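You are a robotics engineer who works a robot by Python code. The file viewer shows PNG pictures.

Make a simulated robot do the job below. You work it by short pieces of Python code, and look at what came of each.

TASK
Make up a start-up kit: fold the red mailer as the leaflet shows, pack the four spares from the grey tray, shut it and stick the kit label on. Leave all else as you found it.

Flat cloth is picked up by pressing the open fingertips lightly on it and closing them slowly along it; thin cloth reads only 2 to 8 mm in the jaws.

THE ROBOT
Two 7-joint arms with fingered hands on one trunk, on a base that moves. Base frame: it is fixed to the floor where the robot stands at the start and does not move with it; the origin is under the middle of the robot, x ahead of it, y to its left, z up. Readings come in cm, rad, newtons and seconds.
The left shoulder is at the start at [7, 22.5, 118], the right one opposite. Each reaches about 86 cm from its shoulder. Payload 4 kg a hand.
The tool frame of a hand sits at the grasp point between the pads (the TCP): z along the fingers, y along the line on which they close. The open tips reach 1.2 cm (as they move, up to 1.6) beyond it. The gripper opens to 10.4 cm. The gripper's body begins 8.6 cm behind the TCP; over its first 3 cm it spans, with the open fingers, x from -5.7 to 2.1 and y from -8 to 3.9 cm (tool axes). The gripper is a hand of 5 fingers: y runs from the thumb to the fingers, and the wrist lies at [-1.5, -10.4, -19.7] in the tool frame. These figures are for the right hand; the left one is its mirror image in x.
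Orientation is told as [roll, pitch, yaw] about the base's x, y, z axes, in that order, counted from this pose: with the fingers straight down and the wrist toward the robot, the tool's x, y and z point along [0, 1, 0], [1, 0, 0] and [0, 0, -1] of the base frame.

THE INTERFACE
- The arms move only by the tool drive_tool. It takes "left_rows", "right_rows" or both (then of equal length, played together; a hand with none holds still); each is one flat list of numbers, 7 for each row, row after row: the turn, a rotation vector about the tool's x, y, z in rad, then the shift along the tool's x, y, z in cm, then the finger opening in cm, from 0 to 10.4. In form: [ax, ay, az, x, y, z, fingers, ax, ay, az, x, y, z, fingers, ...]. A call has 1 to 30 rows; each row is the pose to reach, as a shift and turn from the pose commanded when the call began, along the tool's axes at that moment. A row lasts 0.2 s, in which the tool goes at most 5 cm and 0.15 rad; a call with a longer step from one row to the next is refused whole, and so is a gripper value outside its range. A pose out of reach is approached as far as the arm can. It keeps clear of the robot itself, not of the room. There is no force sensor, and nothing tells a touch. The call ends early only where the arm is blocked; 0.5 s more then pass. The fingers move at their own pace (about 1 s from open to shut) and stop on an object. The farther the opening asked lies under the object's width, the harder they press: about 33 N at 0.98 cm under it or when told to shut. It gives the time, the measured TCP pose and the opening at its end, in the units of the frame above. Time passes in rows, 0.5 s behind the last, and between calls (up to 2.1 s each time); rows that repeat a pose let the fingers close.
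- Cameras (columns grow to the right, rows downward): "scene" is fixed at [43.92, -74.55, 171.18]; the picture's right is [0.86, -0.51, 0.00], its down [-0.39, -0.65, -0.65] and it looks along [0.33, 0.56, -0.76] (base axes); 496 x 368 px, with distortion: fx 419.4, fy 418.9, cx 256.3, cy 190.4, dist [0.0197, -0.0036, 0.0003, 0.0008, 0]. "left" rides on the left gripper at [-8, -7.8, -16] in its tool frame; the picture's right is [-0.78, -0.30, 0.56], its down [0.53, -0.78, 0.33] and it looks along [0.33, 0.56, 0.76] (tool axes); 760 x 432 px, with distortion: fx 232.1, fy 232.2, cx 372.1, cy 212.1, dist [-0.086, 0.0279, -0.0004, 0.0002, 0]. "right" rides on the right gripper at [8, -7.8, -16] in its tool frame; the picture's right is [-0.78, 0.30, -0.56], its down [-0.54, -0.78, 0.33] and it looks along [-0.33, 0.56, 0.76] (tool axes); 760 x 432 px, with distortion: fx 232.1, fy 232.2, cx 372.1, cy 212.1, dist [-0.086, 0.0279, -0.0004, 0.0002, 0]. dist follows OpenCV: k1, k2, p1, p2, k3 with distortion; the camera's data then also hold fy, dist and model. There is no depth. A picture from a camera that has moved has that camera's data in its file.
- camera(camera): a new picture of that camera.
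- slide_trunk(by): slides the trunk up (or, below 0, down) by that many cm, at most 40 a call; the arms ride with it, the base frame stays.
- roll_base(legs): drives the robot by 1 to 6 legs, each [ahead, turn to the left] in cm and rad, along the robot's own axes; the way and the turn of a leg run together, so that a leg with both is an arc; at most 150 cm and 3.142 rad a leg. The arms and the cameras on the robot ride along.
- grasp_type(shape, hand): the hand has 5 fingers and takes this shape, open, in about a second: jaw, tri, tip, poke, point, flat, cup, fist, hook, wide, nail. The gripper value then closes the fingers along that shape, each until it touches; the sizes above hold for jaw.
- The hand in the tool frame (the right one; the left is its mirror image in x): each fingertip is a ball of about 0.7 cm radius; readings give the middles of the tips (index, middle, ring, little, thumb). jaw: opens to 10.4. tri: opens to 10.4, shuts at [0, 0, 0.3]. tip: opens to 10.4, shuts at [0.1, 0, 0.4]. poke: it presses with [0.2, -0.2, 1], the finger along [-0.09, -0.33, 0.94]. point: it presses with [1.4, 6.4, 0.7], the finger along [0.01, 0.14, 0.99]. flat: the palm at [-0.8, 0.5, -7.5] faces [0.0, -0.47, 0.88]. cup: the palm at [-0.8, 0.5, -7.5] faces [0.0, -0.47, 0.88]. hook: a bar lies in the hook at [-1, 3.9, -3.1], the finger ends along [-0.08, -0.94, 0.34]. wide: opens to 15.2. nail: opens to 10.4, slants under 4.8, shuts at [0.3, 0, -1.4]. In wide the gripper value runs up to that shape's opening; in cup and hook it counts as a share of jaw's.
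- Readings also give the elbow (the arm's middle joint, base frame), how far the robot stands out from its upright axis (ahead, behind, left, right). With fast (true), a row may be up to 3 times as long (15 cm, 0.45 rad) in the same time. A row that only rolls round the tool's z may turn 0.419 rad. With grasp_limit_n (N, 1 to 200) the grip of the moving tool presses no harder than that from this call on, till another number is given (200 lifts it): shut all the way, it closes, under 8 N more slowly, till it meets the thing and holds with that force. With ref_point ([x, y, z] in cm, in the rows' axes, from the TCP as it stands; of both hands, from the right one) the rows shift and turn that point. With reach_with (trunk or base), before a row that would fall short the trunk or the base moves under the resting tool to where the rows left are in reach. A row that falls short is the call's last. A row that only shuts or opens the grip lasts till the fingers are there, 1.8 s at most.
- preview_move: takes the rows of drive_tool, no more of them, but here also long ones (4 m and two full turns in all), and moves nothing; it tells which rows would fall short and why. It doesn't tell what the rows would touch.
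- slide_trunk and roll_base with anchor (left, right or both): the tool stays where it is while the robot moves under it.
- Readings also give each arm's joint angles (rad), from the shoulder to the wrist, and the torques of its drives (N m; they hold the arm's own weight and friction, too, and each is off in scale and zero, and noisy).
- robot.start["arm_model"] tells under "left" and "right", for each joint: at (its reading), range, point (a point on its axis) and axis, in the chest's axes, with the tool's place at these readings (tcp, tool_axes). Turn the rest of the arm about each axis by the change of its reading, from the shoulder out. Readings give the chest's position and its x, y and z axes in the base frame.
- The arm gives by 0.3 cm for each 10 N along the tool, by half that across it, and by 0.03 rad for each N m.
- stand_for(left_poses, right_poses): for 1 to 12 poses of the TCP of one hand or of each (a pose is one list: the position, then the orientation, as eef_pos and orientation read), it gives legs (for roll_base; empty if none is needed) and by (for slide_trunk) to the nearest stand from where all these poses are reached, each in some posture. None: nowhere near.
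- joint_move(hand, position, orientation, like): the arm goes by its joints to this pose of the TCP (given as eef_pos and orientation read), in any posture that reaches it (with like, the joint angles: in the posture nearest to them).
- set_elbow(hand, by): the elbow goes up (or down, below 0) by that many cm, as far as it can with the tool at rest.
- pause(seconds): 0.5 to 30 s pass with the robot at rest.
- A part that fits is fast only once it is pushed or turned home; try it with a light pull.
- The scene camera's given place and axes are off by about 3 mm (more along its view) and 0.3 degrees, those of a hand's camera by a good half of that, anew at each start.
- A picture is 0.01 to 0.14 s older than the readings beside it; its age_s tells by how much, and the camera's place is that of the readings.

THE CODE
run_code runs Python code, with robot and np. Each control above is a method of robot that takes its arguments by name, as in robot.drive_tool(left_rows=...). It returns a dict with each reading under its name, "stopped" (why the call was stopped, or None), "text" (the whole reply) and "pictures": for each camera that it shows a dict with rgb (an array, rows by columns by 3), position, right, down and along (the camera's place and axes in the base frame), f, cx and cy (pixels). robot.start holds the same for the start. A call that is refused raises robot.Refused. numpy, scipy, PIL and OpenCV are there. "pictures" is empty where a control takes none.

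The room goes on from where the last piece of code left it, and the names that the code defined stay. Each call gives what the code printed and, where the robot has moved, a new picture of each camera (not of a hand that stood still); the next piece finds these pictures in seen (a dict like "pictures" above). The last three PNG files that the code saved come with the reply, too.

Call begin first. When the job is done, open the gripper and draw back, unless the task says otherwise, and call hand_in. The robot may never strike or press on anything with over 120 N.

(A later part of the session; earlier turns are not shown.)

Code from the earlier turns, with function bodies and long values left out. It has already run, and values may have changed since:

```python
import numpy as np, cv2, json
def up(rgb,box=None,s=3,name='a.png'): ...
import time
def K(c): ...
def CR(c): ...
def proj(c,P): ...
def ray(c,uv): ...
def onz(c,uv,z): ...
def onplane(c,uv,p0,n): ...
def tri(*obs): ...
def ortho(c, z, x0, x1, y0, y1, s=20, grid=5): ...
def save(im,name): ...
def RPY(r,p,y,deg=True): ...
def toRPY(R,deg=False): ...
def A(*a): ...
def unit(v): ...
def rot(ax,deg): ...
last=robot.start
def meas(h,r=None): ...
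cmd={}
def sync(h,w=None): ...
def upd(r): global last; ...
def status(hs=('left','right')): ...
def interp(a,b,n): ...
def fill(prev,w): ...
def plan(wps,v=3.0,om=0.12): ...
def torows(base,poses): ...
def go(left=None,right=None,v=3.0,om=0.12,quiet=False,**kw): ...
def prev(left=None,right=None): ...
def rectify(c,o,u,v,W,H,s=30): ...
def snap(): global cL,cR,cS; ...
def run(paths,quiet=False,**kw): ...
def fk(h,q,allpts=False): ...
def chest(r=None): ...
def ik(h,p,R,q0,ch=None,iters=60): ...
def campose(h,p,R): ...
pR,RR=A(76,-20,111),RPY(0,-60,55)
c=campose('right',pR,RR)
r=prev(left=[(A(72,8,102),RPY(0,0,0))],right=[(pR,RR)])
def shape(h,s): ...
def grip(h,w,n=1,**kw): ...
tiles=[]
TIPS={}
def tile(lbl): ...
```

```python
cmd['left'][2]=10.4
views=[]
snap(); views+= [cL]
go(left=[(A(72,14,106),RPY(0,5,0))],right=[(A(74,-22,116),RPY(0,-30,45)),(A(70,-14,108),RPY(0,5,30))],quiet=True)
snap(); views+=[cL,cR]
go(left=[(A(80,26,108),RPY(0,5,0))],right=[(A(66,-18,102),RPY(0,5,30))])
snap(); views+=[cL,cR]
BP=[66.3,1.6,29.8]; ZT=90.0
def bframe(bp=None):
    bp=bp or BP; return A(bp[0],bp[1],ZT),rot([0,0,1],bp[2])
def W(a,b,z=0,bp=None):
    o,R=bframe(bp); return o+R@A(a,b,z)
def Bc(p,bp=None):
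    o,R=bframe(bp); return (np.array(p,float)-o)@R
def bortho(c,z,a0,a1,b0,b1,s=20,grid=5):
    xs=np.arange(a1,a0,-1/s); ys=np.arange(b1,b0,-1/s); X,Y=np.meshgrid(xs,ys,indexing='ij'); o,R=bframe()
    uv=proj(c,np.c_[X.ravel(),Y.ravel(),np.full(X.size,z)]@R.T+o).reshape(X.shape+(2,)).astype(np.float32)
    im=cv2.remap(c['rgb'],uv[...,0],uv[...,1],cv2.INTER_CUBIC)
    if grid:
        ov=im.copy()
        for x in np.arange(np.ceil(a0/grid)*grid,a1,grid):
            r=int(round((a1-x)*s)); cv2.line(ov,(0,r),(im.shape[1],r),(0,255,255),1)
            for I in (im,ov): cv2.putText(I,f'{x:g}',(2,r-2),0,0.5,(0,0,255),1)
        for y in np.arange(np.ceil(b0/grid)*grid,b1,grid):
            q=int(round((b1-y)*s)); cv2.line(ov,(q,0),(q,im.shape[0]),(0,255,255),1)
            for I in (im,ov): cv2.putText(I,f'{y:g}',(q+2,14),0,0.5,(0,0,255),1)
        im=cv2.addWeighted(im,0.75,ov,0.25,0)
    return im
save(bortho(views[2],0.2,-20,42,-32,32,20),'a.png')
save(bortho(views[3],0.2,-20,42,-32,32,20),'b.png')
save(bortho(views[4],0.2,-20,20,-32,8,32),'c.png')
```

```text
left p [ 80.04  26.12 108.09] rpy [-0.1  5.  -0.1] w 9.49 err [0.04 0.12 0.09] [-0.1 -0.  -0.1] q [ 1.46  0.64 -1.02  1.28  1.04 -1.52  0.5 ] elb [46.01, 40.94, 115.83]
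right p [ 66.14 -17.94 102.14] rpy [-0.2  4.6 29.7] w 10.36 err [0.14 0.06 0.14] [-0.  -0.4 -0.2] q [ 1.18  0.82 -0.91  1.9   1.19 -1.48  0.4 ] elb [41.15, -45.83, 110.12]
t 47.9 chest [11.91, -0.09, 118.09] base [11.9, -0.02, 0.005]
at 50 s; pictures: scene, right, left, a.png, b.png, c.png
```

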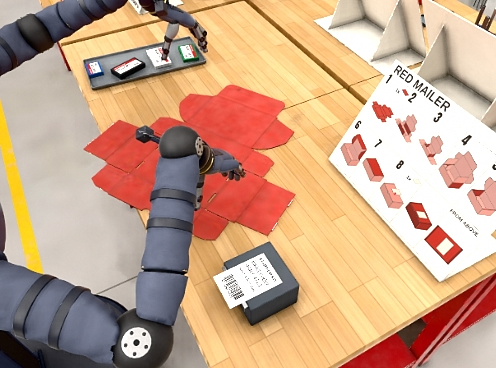

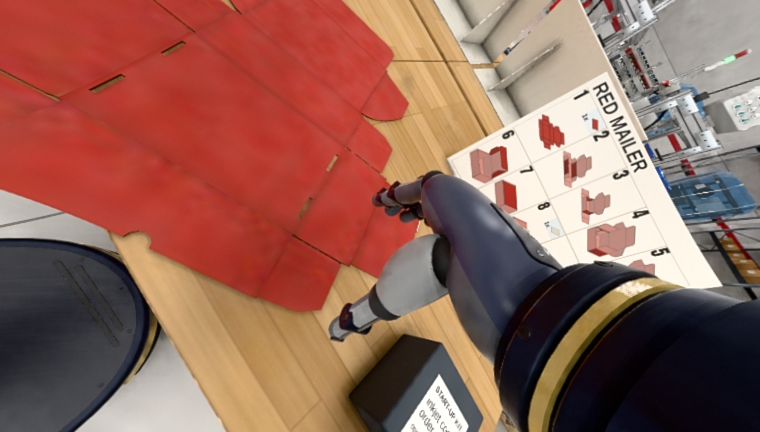

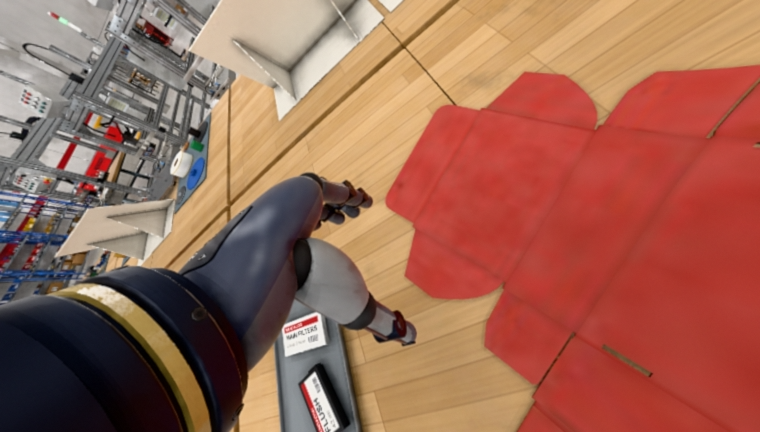

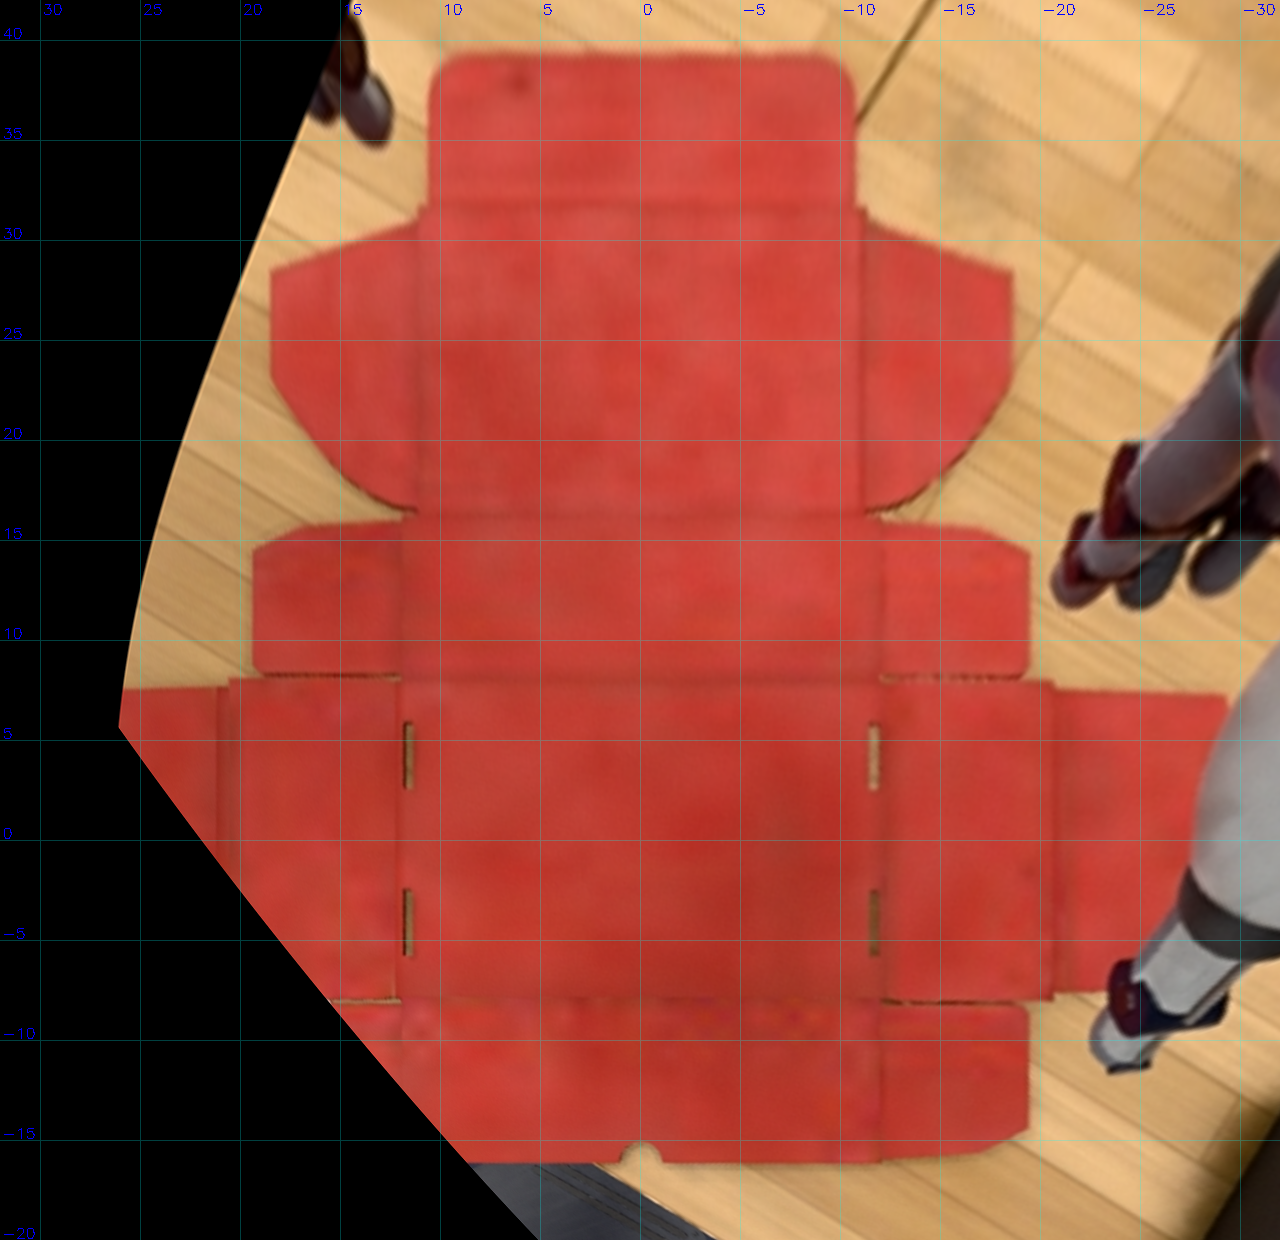

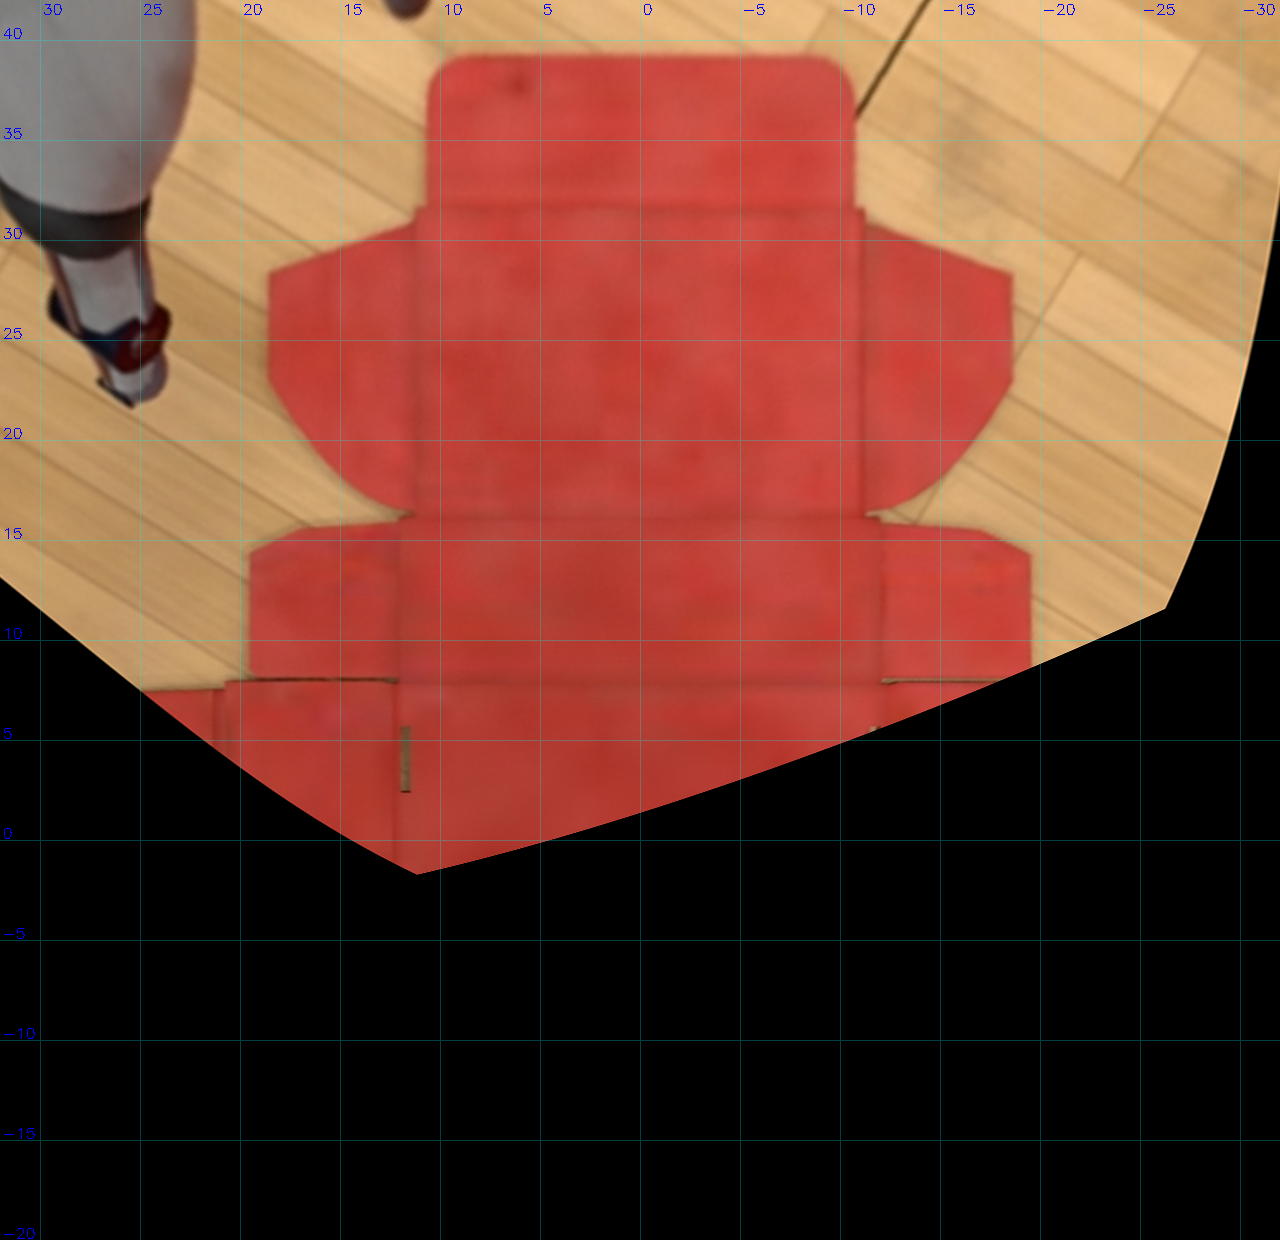

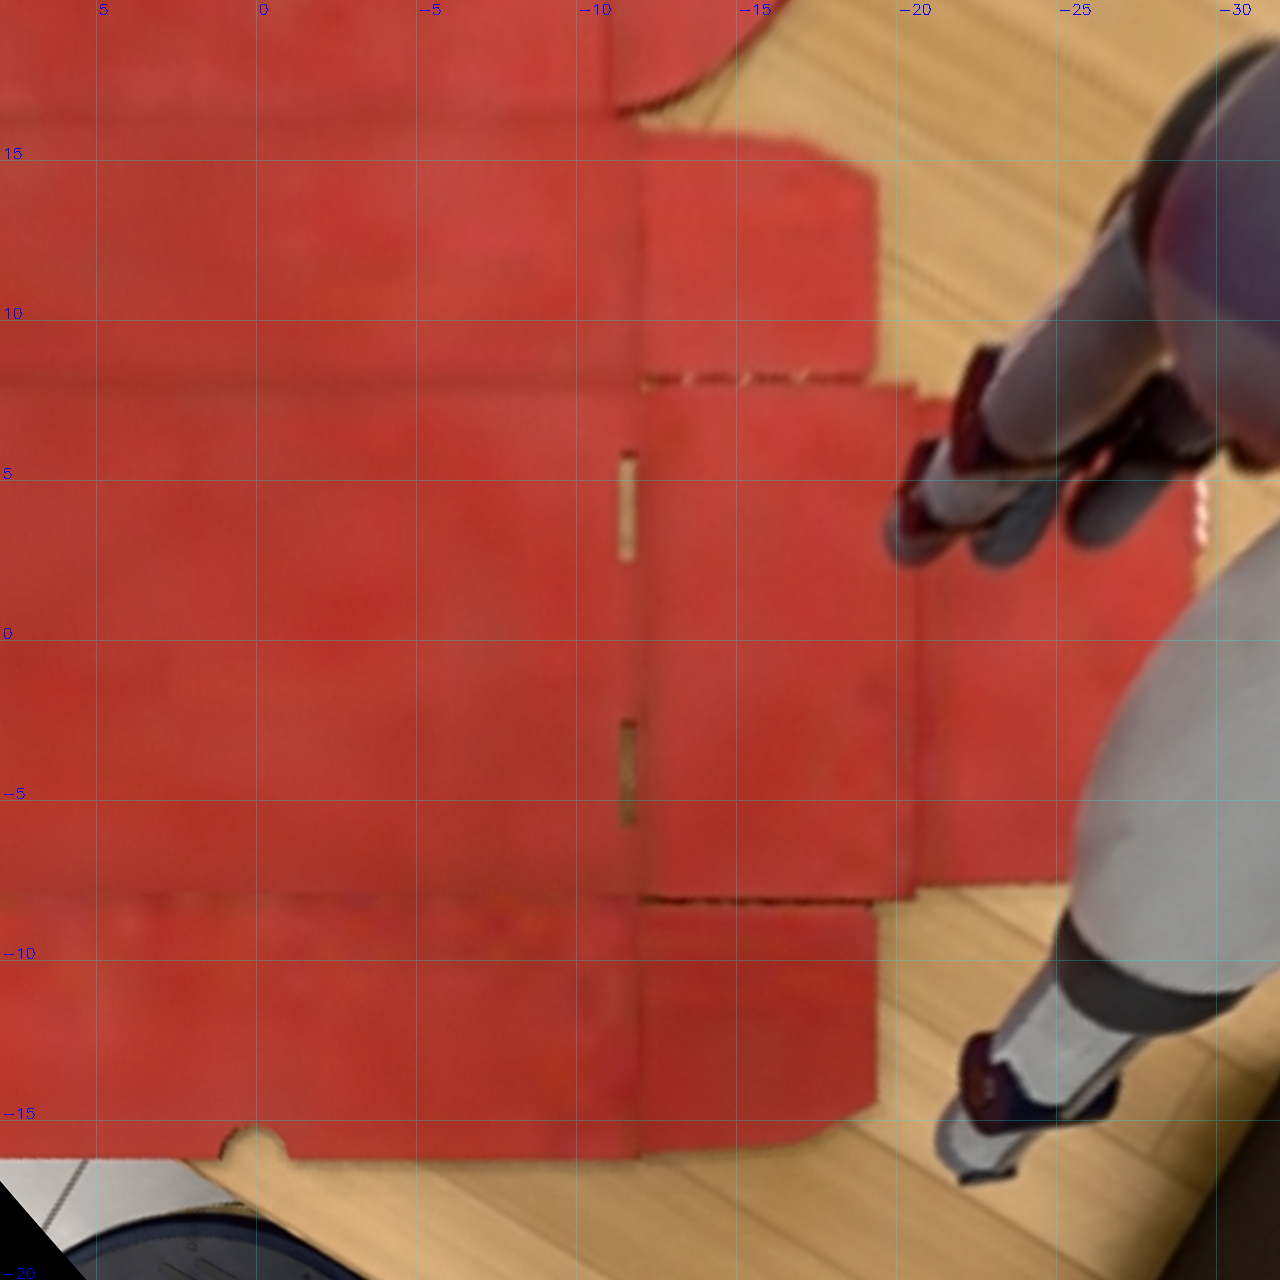

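```python
print(last['left_shape'],last['left_width'],last['left_fingertips'])
grip('left',5,2); print(last['left_width'],last['left_fingertips'])
grip('left',10.4,3); print(last['left_width'],last['left_fingertips'])
# ---- fold model: name:(parent, hinge point, hinge axis (positive = fold up), outline)
PAN={}
def addp(n,par,hp,ax,poly): PAN[n]=(par,None if hp is None else A(*hp,0),None if ax is None else A(*ax,0),np.c_[np.array(poly,float),np.zeros(len(poly))])
addp('base',None,None,None,[(-8,-12.2),(8,-12.2),(8,12.2),(-8,12.2)])
addp('F','base',(-8,0),(0,1),[(-8,-12),(-16.2,-12),(-16.2,-1.05),(-15.4,-0.7),(-15.15,0),(-15.4,0.7),(-16.2,1.05),(-16.2,12),(-8,12)])
addp('B','base',(8,0),(0,-1),[(8,-12),(16.2,-12),(16.2,12),(8,12)])
addp('lid','B',(16.2,0),(0,-1),[(16.2,-11.15),(31.7,-11.15),(31.7,11.15),(16.2,11.15)])
addp('tuck','lid',(31.7,0),(0,-1),[(31.7,-10.7),(37.2,-10.7),(38.6,-10.1),(39.2,-8.7),(39.2,8.7),(38.6,10.1),(37.2,10.7),(31.7,10.7)])
for s,n in ((1,'L'),(-1,'R')):
    addp('eF'+n,'F',(0,12*s),(s,0),[(-8.25,12*s),(-8.25,19*s),(-8.7,19.4*s),(-14.4,19.4*s),(-15.7,17*s),(-16.0,12*s)])
    addp('eB'+n,'B',(0,12*s),(s,0),[(8.25,12*s),(8.25,19*s),(8.7,19.4*s),(14.4,19.4*s),(15.7,17*s),(16.0,12*s)])
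    addp('S'+n,'base',(0,12.2*s),(s,0),[(-8.03,12.2*s),(-8.03,20.6*s),(8.03,20.6*s),(8.03,12.2*s)])
    addp('sp'+n,'S'+n,(0,20.6*s),(s,0),[(-7.65,20.6*s),(-7.65,21.2*s),(7.65,21.2*s),(7.65,20.6*s)])
    addp('I'+n,'sp'+n,(0,21.2*s),(s,0),[(-7.65,21.2*s),(-7.3,29.3*s),(7.3,29.3*s),(7.65,21.2*s)])
    addp('d'+n,'lid',(0,11.15*s),(s,0),[(31,11.15*s),(28.4,18.55*s),(23,18.55*s),(19,15.6*s),(17.3,13.5*s),(16.5,11.15*s)])
ANG={k:0.0 for k in PAN if k!='base'}
def ptf(n,ang=None,bp=None):
    ang=ang or ANG
    par,hp,ax,_=PAN[n]
    if par is None:
        o,R=bframe(bp); return R,o+A(0,0,0.15)
    R,t=ptf(par,ang,bp); Ri=rot(ax,ang[n]); return R@Ri,t+R@(hp-Ri@hp)
def ppt(n,a,b,z=0,ang=None,bp=None):
    R,t=ptf(n,ang,bp); return R@A(a,b,z)+t
def ppoly(n,ang=None,bp=None):
    R,t=ptf(n,ang,bp); return PAN[n][3]@R.T+t
def overlay(c,s=2,box=None,ang=None,bp=None,pts=None,names=None):
    im=cv2.resize(c['rgb'],None,fx=s,fy=s,interpolation=cv2.INTER_CUBIC)
    ov=im.copy()
    for n in (names or PAN):
        Pp=ppoly(n,ang,bp); Q=np.vstack([np.linspace(Pp[i],Pp[(i+1)%len(Pp)],12) for i in range(len(Pp))])
        uv=proj(c,Q); D=(Q-c['position'])@CR(c).T; ok=(D[:,2]>1)&(np.hypot(D[:,0],D[:,1])<2.2*D[:,2])
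        uv=(uv+0.5)*s-0.5
        for i in range(len(uv)-1):
            if ok[i] and ok[i+1]: cv2.line(ov,tuple((uv[i]*16).astype(int)),tuple((uv[i+1]*16).astype(int)),(0,255,255),1,cv2.LINE_AA,4)
    im=cv2.addWeighted(im,0.4,ov,0.6,0)
    if pts is not None:
        for q in (proj(c,pts)+0.5)*s-0.5: cv2.drawMarker(im,tuple(q.astype(int)),(0,255,0),0,10)
    if box: im=im[int(box[1]*s):int(box[3]*s),int(box[0]*s):int(box[2]*s)]
    return im
snap()
save(overlay(cS,4,(70,70,310,260)),'a.png'); save(overlay(cR,2),'b.png')
```

```text
jaw 9.49 [[-0.59, 5.82, 0.24], [1.09, 5.93, 0.41], [2.71, 6.01, -0.03], [4.26, 5.63, -1.79], [0.0, -6.03, 0.07]]
4.96 [[-0.58, 3.19, 0.42], [1.11, 3.21, 0.4], [2.68, 3.34, 0.03], [4.19, 3.48, -1.22], [0.08, -3.32, 0.31]]
9.66 [[-0.67, 5.67, 0.21], [1.11, 5.88, 0.43], [2.74, 5.9, 0.01], [4.3, 5.65, -1.83], [0.02, -5.91, 0.06]]
at 61 s; pictures: scene, a.png, b.png
```

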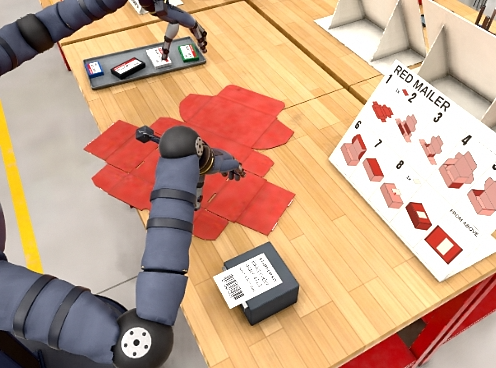

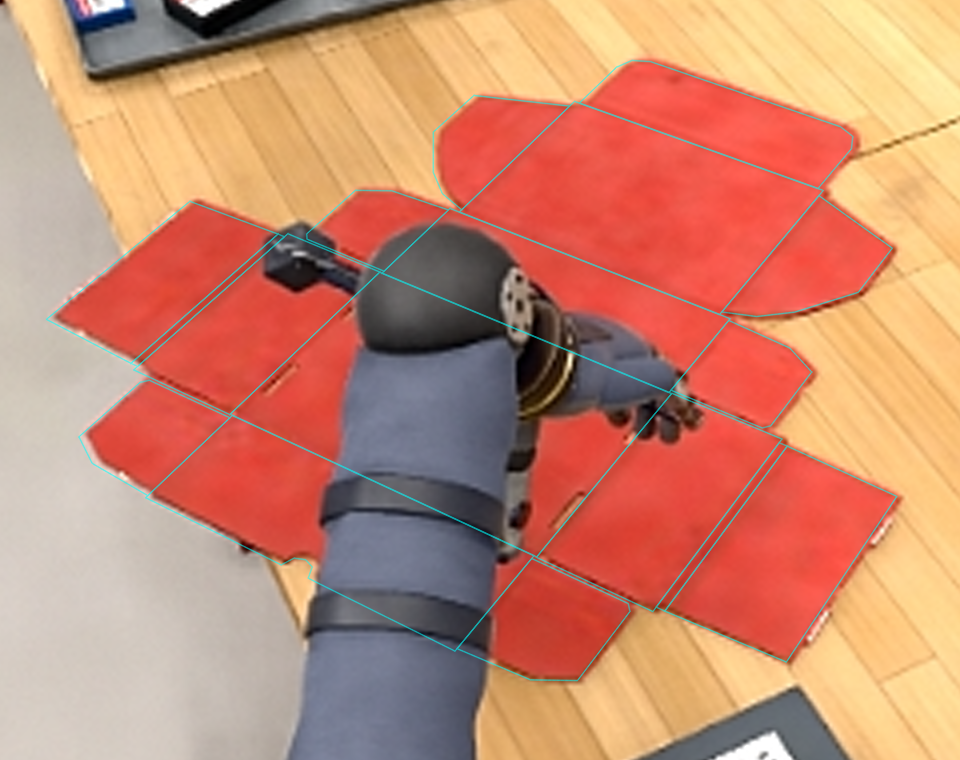

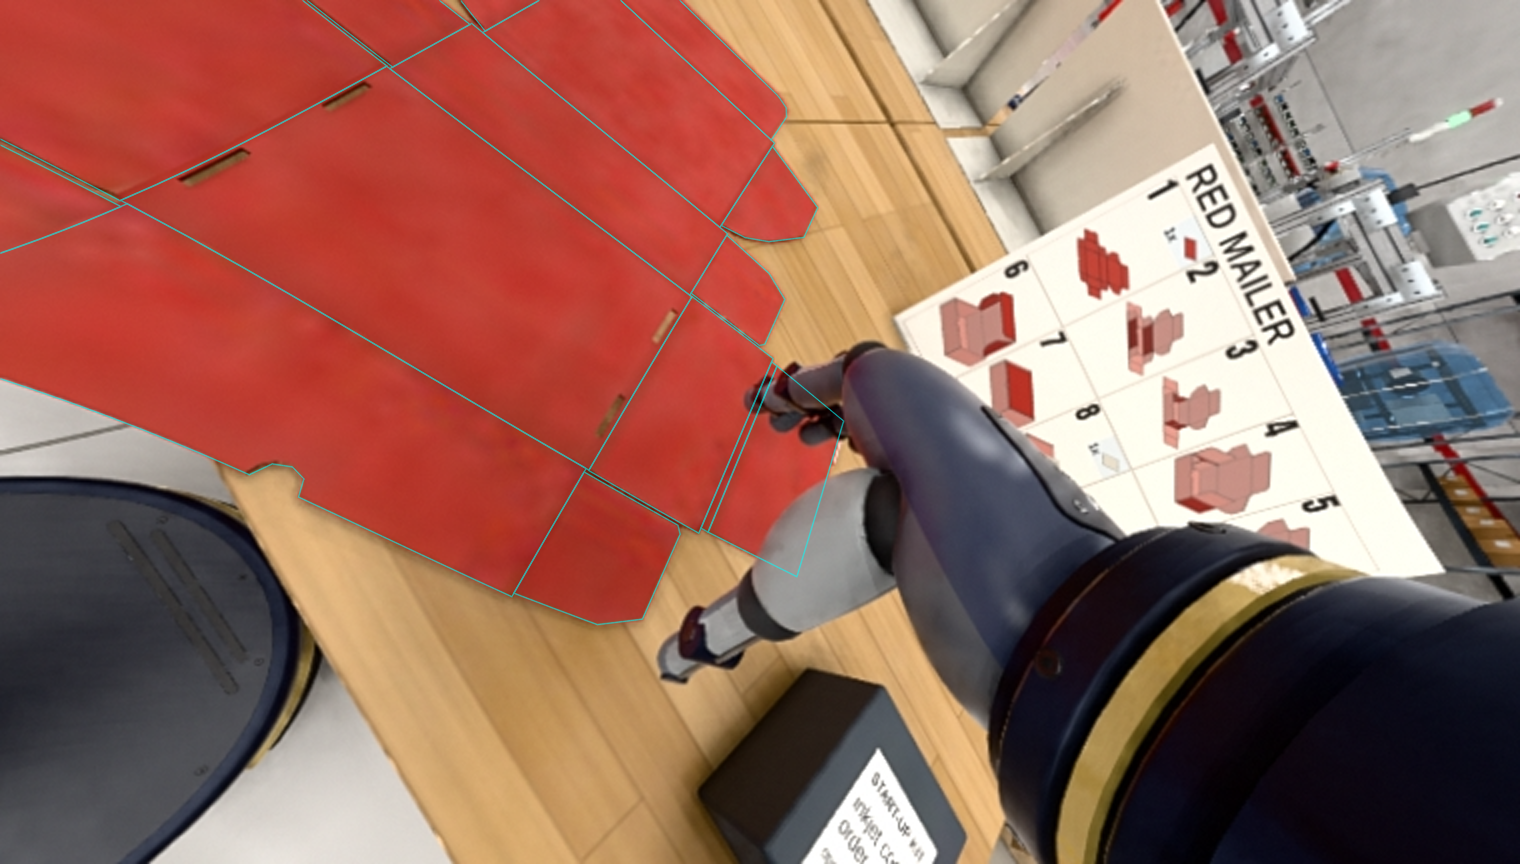

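```python
go(left=[(A(80,22,108),RPY(0,0,-30),8)],right=[(A(62,-24,108),RPY(0,-10,25))],quiet=True)
upd(robot.roll_base(legs=[[-9,0]])); sync('left'); sync('right')
RH=RPY(0,1,BP[2]-90)
prev(left=[(W(2,0,8),RH),(W(2,0,1),RH)])
go(left=[(W(2,0,10),RH),(W(2,0,2.5),RH)])
for z in (1.9,1.6,1.4,1.2,1.0,0.8):
    go(left=[(W(2,0,z),RH)],quiet=True)
    print(z,(meas('left')[0]-cmd['left'][0]).round(2),last['left_joint torques'],last['left_width'],np.array(last['left_fingertips'])[:,2])
```

```text
every row is in reach
left fingertips at the last pose, as now bent (base frame): [[69.6, -1.8, 90.5], [71.0, -1.0, 90.5], [72.4, -0.2, 90.9], [73.9, 0.4, 92.4], [65.4, 6.7, 90.8]]
left p [67.86  2.68 92.44] rpy [  0.    1.1 -60.4] w 8.03 err [-0.18  0.09 -0.06] [ 0.1  0.  -0.2] q [ 1.19  0.31 -1.06  1.17  1.29 -1.18 -0.36] elb [39.86, 30.91, 107.42]
t 68.6 chest [2.89, 0.01, 118.3] base [2.87, 0.07, 0.0]
1.9 [-0.21 -0.02 -0.04] [20.13, -0.3, 5.87, 3.13, 0.11, 1.1, -0.01] 8.03 [ 0.43  0.42 -0.04 -1.44  0.29]
1.6 [-0.28  0.05  0.05] [19.16, -0.54, 6.14, 2.88, 0.15, 1.16, 0.01] 8.03 [ 0.43  0.42 -0.04 -1.44  0.29]
1.4 [-0.32 -0.11  0.15] [17.53, -0.08, 5.19, 2.63, -0.09, 0.82, -0.03] 8.01 [ 0.43  0.42 -0.04 -1.44  0.29]
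1.2 [-0.21  0.01  0.3 ] [16.64, -0.25, 4.65, 2.27, 0.02, 0.59, -0.04] 8.0 [ 0.43  0.42 -0.04 -1.44  0.29]
1.0 [-0.33 -0.16  0.43] [14.89, 0.64, 3.79, 1.9, -0.16, 0.29, -0.02] 7.95 [ 0.43  0.34 -0.04 -1.44  0.29]
0.8 [-0.37 -0.15  0.63] [13.92, 0.98, 3.25, 1.83, -0.37, 0.08, -0.06] 7.96 [ 0.43  0.36 -0.04 -1.44  0.29]
at 72 s; pictures: scene, right, left
```

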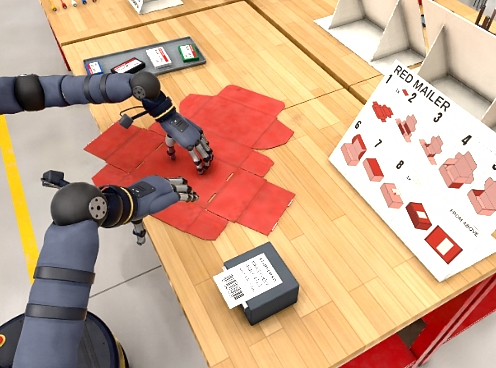

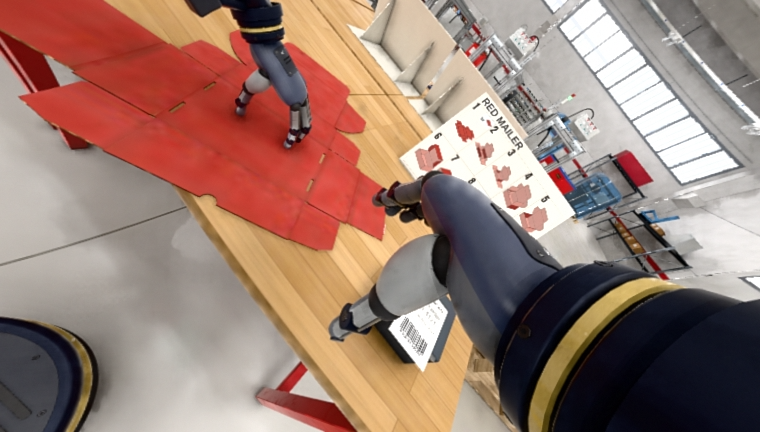

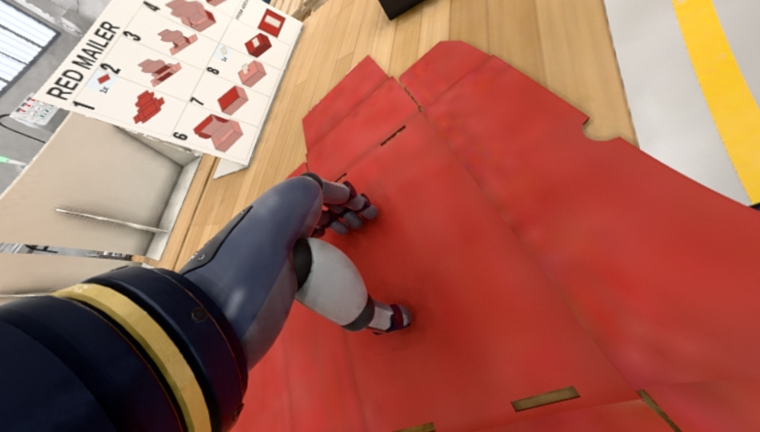

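```python
shape('right','flat'); upd(robot.pause(seconds=1.0)); print(last['right_fingertips'],last['right_width'],cmd['right'][2])
TF=np.array(last['right_fingertips'])[1]
def tip2tcp(pt,R,T): return np.array(pt)-R@np.array(T)
RF=RPY(0,-30,BP[2])
wp=[(tip2tcp(W(-20,0,14),RF,TF),RF),(tip2tcp(W(-21,9,5),RF,TF),RF),(tip2tcp(W(-20,9,-1.8),RF,TF),RF),(tip2tcp(W(-14.5,9,-1.8),RF,TF),RF)]
prev(right=wp)
q=last['right_joint angles']
for p,R in wp:
    q,e1,e2,pts=ik('right',p,R,q); print(q.round(2),round(e1,2),round(e2,3),pts[3].round(1),pts[5].round(1))
```

```text
[[1.26, 9.43, -2.2], [-1.07, 10.67, -1.91], [-3.17, 9.7, -2.47], [-5.45, 7.61, -3.58], [4.28, 5.62, -4.69]] 0.0 0.0
right hand would fall short: row 1, 2, 3, 4 (row 1: joint 4 at its end (1 is at the shoulder); short by 10.3 cm and 0.175 rad; another posture of the arm reaches the last pose; with reach_with the robot looks for a place from which the rows are in reach)
right fingertips at the last pose, as now bent (base frame): [[46.9, 3.7, 87.8], [49.0, 2.3, 88.3], [49.2, -0.1, 88.2], [48.2, -3.3, 88.2], [41.4, 4.0, 88.2]]
[-0.09  0.68 -0.2   2.51  0.6  -0.94  0.22] 3.99 0.104 [  9.4 -43.3  92.6] [ 30.1 -24.8 106.6]
[-0.57  0.19 -0.46  2.51 -0.01 -0.74 -0.09] 1.03 0.013 [ -6.2 -28.   89.9] [ 20.4 -14.7  98.7]
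[-0.58  0.21 -0.44  2.34  0.01 -0.56 -0.09] 0.01 0.0 [ -6.4 -28.6  90.1] [ 21.1 -14.4  93.1]
[-0.4   0.12 -0.48  2.23  0.   -0.65 -0.09] 0.01 0.0 [ -1.4 -25.5  87.3] [ 25.9 -11.7  93.1]
at 74 s; pictures: scene, right
```

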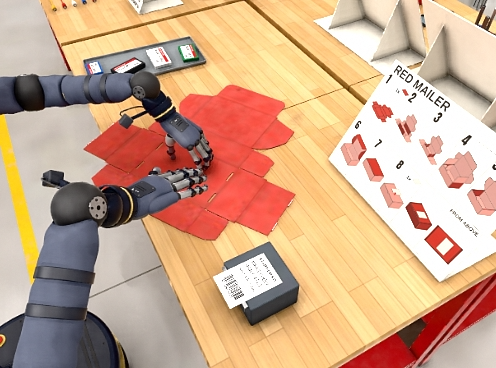

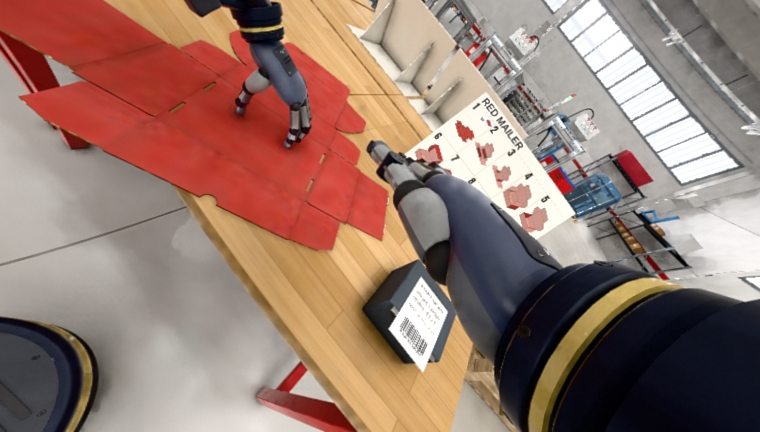

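```python
go(left=[(W(2,0,3),RH)],quiet=True)
upd(robot.slide_trunk(by=12,anchor='both')); sync('left'); sync('right'); status()
wp=[(tip2tcp(W(-19,3,12),RF,TF),RF),(tip2tcp(W(-20,9,4),RF,TF),RF),(tip2tcp(W(-19.5,9,-1.8),RF,TF),RF),(tip2tcp(W(-14.5,9,-1.8),RF,TF),RF)]
prev(right=wp)
def chk(h,wp,ch=None):
    q=last[h+'_joint angles']
    for p,R,*_ in wp:
        q,e1,e2,pts=ik(h,p,R,q,ch); print(h,q.round(2),round(e1,2),round(e2,3),'elb',pts[3].round(1),'wr',pts[5].round(1))
chk('right',wp)
```

```text
left p [67.75  2.52 92.99] rpy [  0.2   1.  -60.4] w 7.97 err [0. 0. 0.] [0. 0. 0.] q [ 1.04  0.26 -1.1   1.01  1.26 -0.98 -0.51] elb [38.44, 29.35, 114.69]
right p [ 53.   -23.84 107.95] rpy [-0.2 -9.9 25.1] w 0.0 err [0. 0. 0.] [0. 0. 0.] q [ 0.77  1.23 -0.82  2.19  0.98 -0.95  0.52] elb [19.47, -52.95, 122.53]
t 76.7 chest [2.75, -0.11, 130.39] base [2.87, 0.07, 0.0]
every row is in reach
right fingertips at the last pose, as now bent (base frame): [[47.1, 3.5, 88.1], [49.2, 2.2, 88.4], [49.3, -0.2, 88.3], [48.4, -3.4, 88.3], [41.7, 3.8, 88.3]]
right [ 0.04  0.89 -0.98  2.36 -0.46 -0.75  1.08] 0.0 0.0 elb [ 11.8 -47.2 108.5] wr [ 24.9 -19.1 106.9]
right [-0.13  0.67 -1.02  2.13 -0.8  -0.66  1.17] 0.0 0.0 elb [  7.3 -41.9 103.6] wr [ 21.1 -14.4  98.9]
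right [-0.17  0.59 -0.97  1.92 -0.99 -0.51  1.33] 0.01 0.0 elb [  6.  -39.5 102.2] wr [ 21.5 -14.2  93.1]
right [-0.03  0.51 -1.01  1.84 -0.85 -0.53  1.23] 0.01 0.0 elb [  9.8 -37.2 100.7] wr [ 25.9 -11.7  93.1]
at 77 s; pictures: scene, left
```

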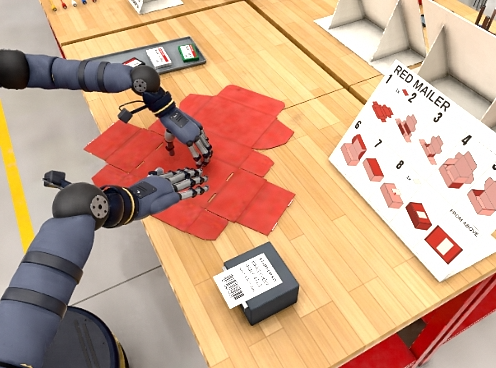

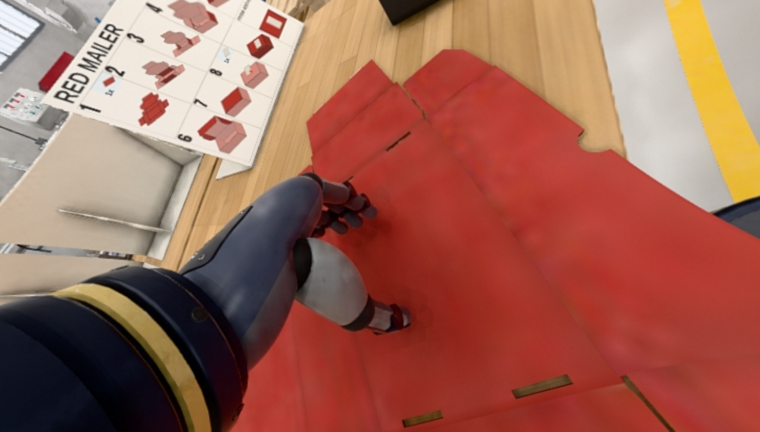

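```python
go(left=[(W(2,0,1.8),RH),(W(2,0,0.8),RH)],v=1,quiet=True)
go(right=wp[:3],quiet=True)
go(right=wp[3:],v=1.5)
```

```text
right p [41.5  -0.98 81.34] rpy [ -0.2 -30.1  29.6] w 0.0 err [-0.02  0.01  0.13] [-0.1 -0.1 -0.3] q [-0.08  0.48 -0.95  1.84 -0.83 -0.5   1.18] elb [8.57, -36.53, 100.72]
t 83.0 chest [2.65, -0.01, 130.5] base [2.87, 0.07, 0.0]
at 83 s; pictures: scene, right, left
```

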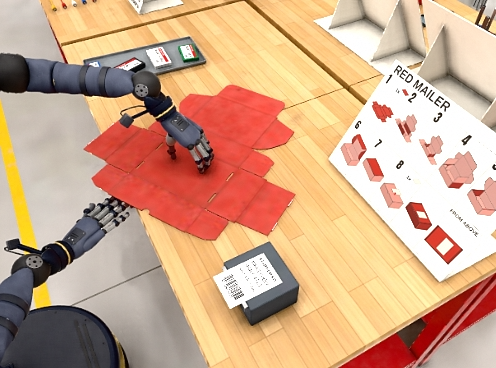

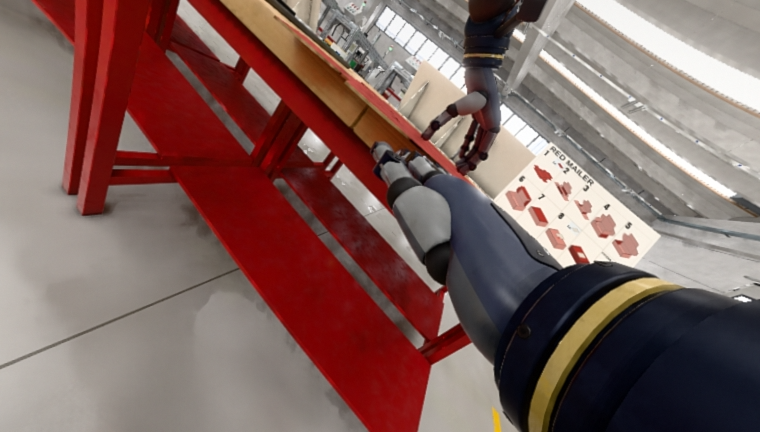

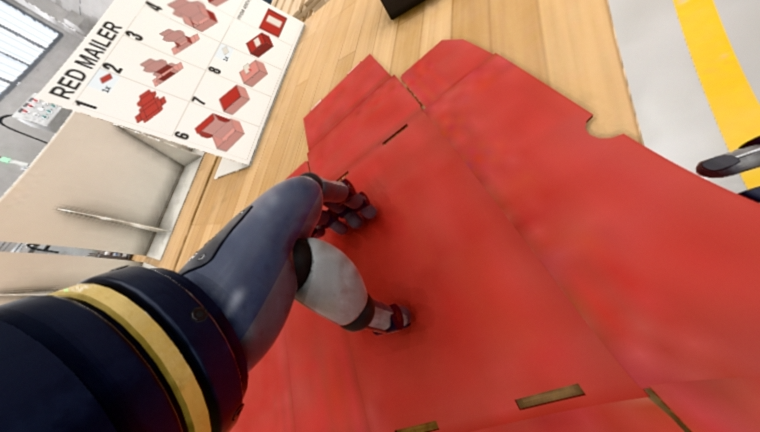

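```python
def AG(**k): d=dict(ANG); d.update(k); return d
def fpush(phi,r=6.4,b=9,R=None):
    R=RF if R is None else R
    return (tip2tcp(ppt('F',-8-r,b,-0.85,AG(F=phi)),R,TF),R)
go(right=[fpush(0),fpush(10),fpush(20),fpush(30,b=8),fpush(40,b=6.5),fpush(50,b=5)],v=1.0)
snap(); save(overlay(cS,4,(70,70,310,260),AG(F=50)),'a.png'); held50=cL
go(right=[(tip2tcp(W(-15,5,3.5),RF,TF),RF),(tip2tcp(W(-19,5,2.5),RF,TF),RF)],v=1.0)
snap(); save(overlay(cL,2,None,AG(F=30)),'b.png')
```

```text
right p [44.73 -3.67 87.66] rpy [ -0.3 -29.9  30. ] w 0.0 err [-0.29 -0.08  0.14] [-0.3 -0.  -0. ] q [ 0.09  0.64 -1.    2.02 -0.52 -0.62  1.06] elb [13.37, -40.81, 103.07]
t 85.9 chest [2.65, 0.03, 130.48] base [2.86, 0.07, 0.0]
right p [39.63 -6.73 85.62] rpy [ -0.1 -30.4  29.8] w 0.0 err [ 0.02 -0.04  0.11] [ 0.1 -0.3 -0. ] q [-0.15  0.7  -0.89  2.06 -0.75 -0.52  1.18] elb [7.25, -42.6, 104.11]
t 88.1 chest [2.67, -0.14, 130.58] base [2.87, 0.07, 0.0]
at 88 s; pictures: scene, right, a.png, b.png
```

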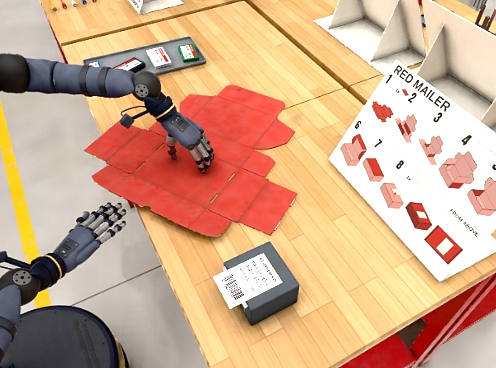

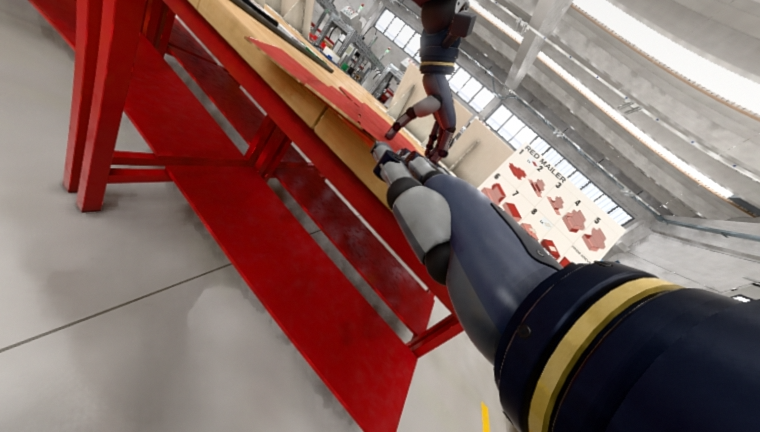

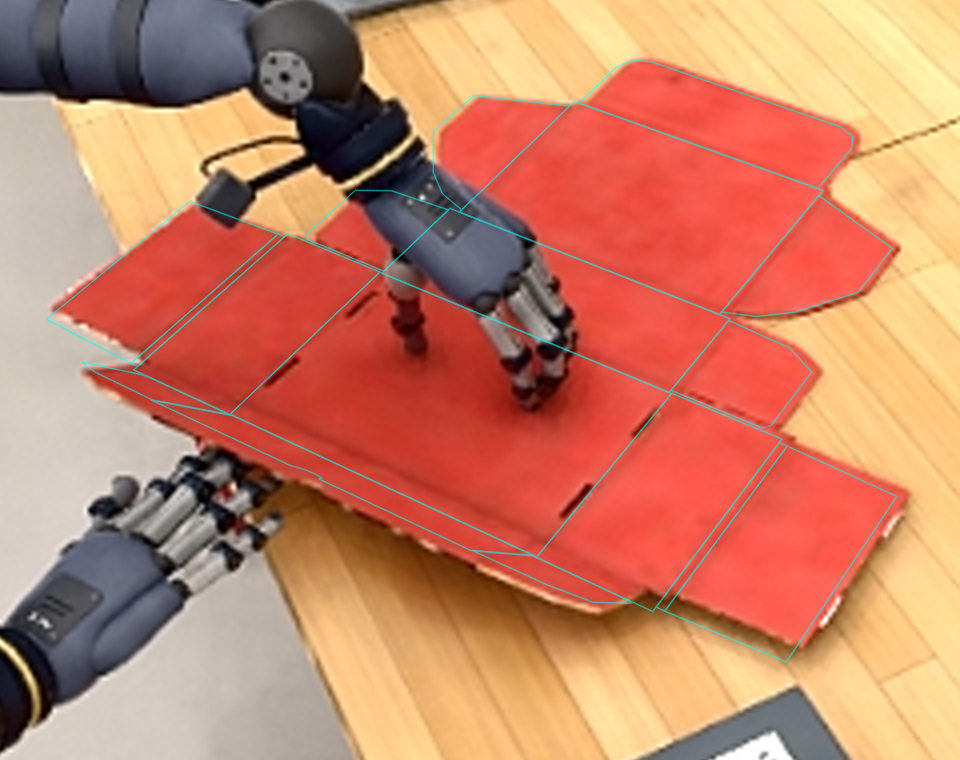

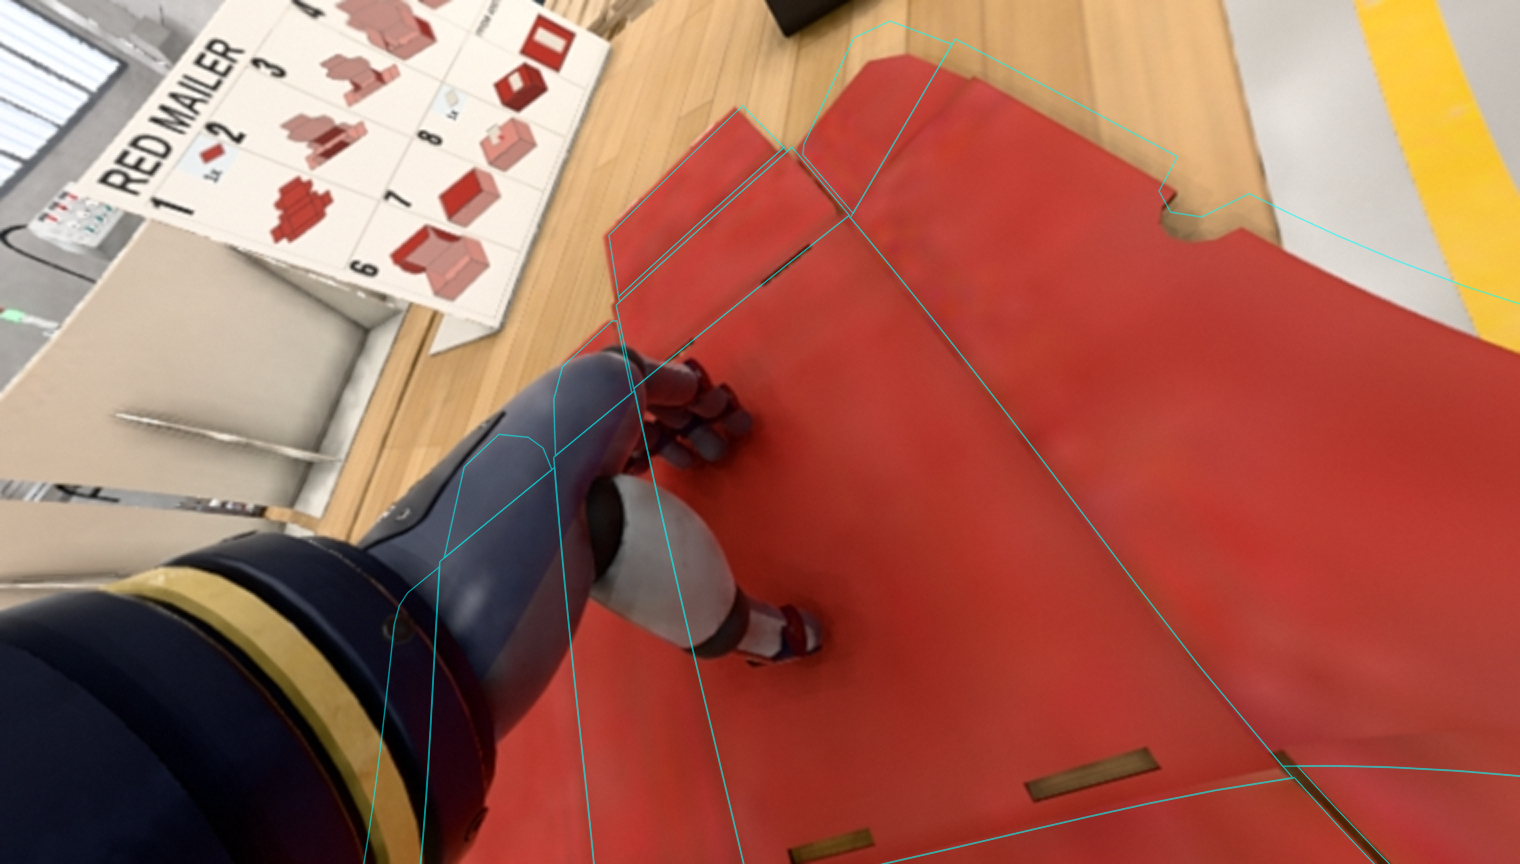

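```python
from scipy.spatial import cKDTree
from scipy.optimize import least_squares
def bframe(bp=None):
    bp=BP if bp is None else bp
    if len(bp)==3: return A(bp[0],bp[1],ZT),rot([0,0,1],bp[2])
    return A(bp[0],bp[1],ZT+bp[3]),rot([0,0,1],bp[2])@rot([0,1,0],bp[4])@rot([1,0,0],bp[5])
def edgepts(c):
    im=cv2.resize(c['rgb'],None,fx=2,fy=2,interpolation=cv2.INTER_CUBIC).astype(np.float32)+1
    r,g,b=im[...,0],im[...,1],im[...,2]
    ratio=g/r
    red=((ratio<0.54)&(r>55)&(b/r<0.6)).astype(np.uint8)
    red=cv2.morphologyEx(red,cv2.MORPH_OPEN,np.ones((3,3),np.uint8))
    bg=(((ratio>0.62)&(b/r<0.75)&(r>90))|((ratio>0.9)&(r>165))).astype(np.uint8)
    bg=cv2.morphologyEx(bg,cv2.MORPH_OPEN,np.ones((3,3),np.uint8))
    e=(red>0)&(cv2.erode(red,np.ones((3,3),np.uint8),borderValue=1)==0)&(cv2.dilate(bg,np.ones((7,7),np.uint8))>0)
    v,u=np.nonzero(e); pts=(np.c_[u,v]+0.5)/2-0.5
    return pts[::3]
def medges(ang,bp,names=None):
    E0=[];E1=[]
    for n in (names or PAN):
        Pp=ppoly(n,ang,bp); E0.append(Pp); E1.append(np.roll(Pp,-1,0))
    return np.vstack(E0),np.vstack(E1)
def fit(cams,free,pose=3,ang=None,bp=None,gates=(12,5,2.5),extra=None,verbose=True,names=None):
    ang=dict(ang or ANG); bp=list(BP if bp is None else bp)
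    if pose==6 and len(bp)==3: bp+=[0,0,0]
    data=[]
    for c in cams:
        pts=edgepts(c); data.append((c,ray(c,pts)))
    def unpack(x):
        a=dict(ang); a.update(zip(free,x[:len(free)])); b=list(x[len(free):])+bp[pose:]
        return a,b
    def dist(c,d,E0,E1,idx=None):
        o=np.array(c['position']); a=E0-o; b=E1-o
        a=a/np.linalg.norm(a,axis=1,keepdims=True); b=b/np.linalg.norm(b,axis=1,keepdims=True)
        n=np.cross(a,b); n/=np.linalg.norm(n,axis=1,keepdims=True)+1e-12
        if idx is not None: return (d*n[idx]).sum(1)*c['f']
        D=np.abs(d@n.T)*c['f']; inside=((d@np.cross(n,a).T)>0)&((d@np.cross(b,n).T)>0)
        D[~inside]=1e3; return D.argmin(1),D.min(1)
    x=np.r_[[ang[k] for k in free],bp[:pose]]; x0=x.copy()
    for g in gates:
        for it in range(3):
            E0,E1=medges(*unpack(x),names); sel=[]
            for c,d in data:
                i,m=dist(c,d,E0,E1); sel.append((c,d[m<g],i[m<g]))
            def res(x):
                a,b=unpack(x); E0,E1=medges(a,b,names)
                rr=[dist(c,d,E0,E1,i) for c,d,i in sel]+[(x-x0)*0.02]
                for c,n,loc,uv in (extra or []): rr.append(5*(proj(c,ppt(n,*loc,ang=a,bp=b))[0]-uv))
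                return np.concatenate(rr)
            s=least_squares(res,x,loss='soft_l1',f_scale=g/4,max_nfev=6); x=s.x
    a,b=unpack(x)
    sd=np.sqrt(np.diag(np.linalg.inv(s.jac.T@s.jac)))*3
    if verbose: print('fit',{k:f'{a[k]:.1f}±{sd[i]:.1f}' for i,k in enumerate(free)},np.round(b,2),'n',[len(d) for c,d,i in sel],'rms',np.sqrt(np.mean(s.fun**2)).round(2))
    return a,b
t0=time.time()
a_,b_=fit([cS,cL],['F','eFR','eFL'],3,AG(F=15)); print(time.time()-t0)
ANG.update(a_); BP=b_
save(overlay(cL,2),'b.png')
a2,b2=fit([held50],['F'],6,AG(F=38),bp=[66.3,1.6,29.8,0.6,5,0],names=['base','F','eFR','eFL','SR','IR','SL','IL'])
save(overlay(held50,2,None,a2,b2),'a.png')
```

```text
fit {'F': '11.2±0.7', 'eFR': '-0.6±0.7', 'eFL': '-1.0±3.6'} [66.69  1.17 30.39] n [519, 555] rms 0.58
1.4081363677978516
fit {'F': '34.4±2.6'} [66.33  1.21 31.05  0.32  5.12 -0.95] n [439] rms 0.58
at 88 s; pictures: b.png, a.png
```

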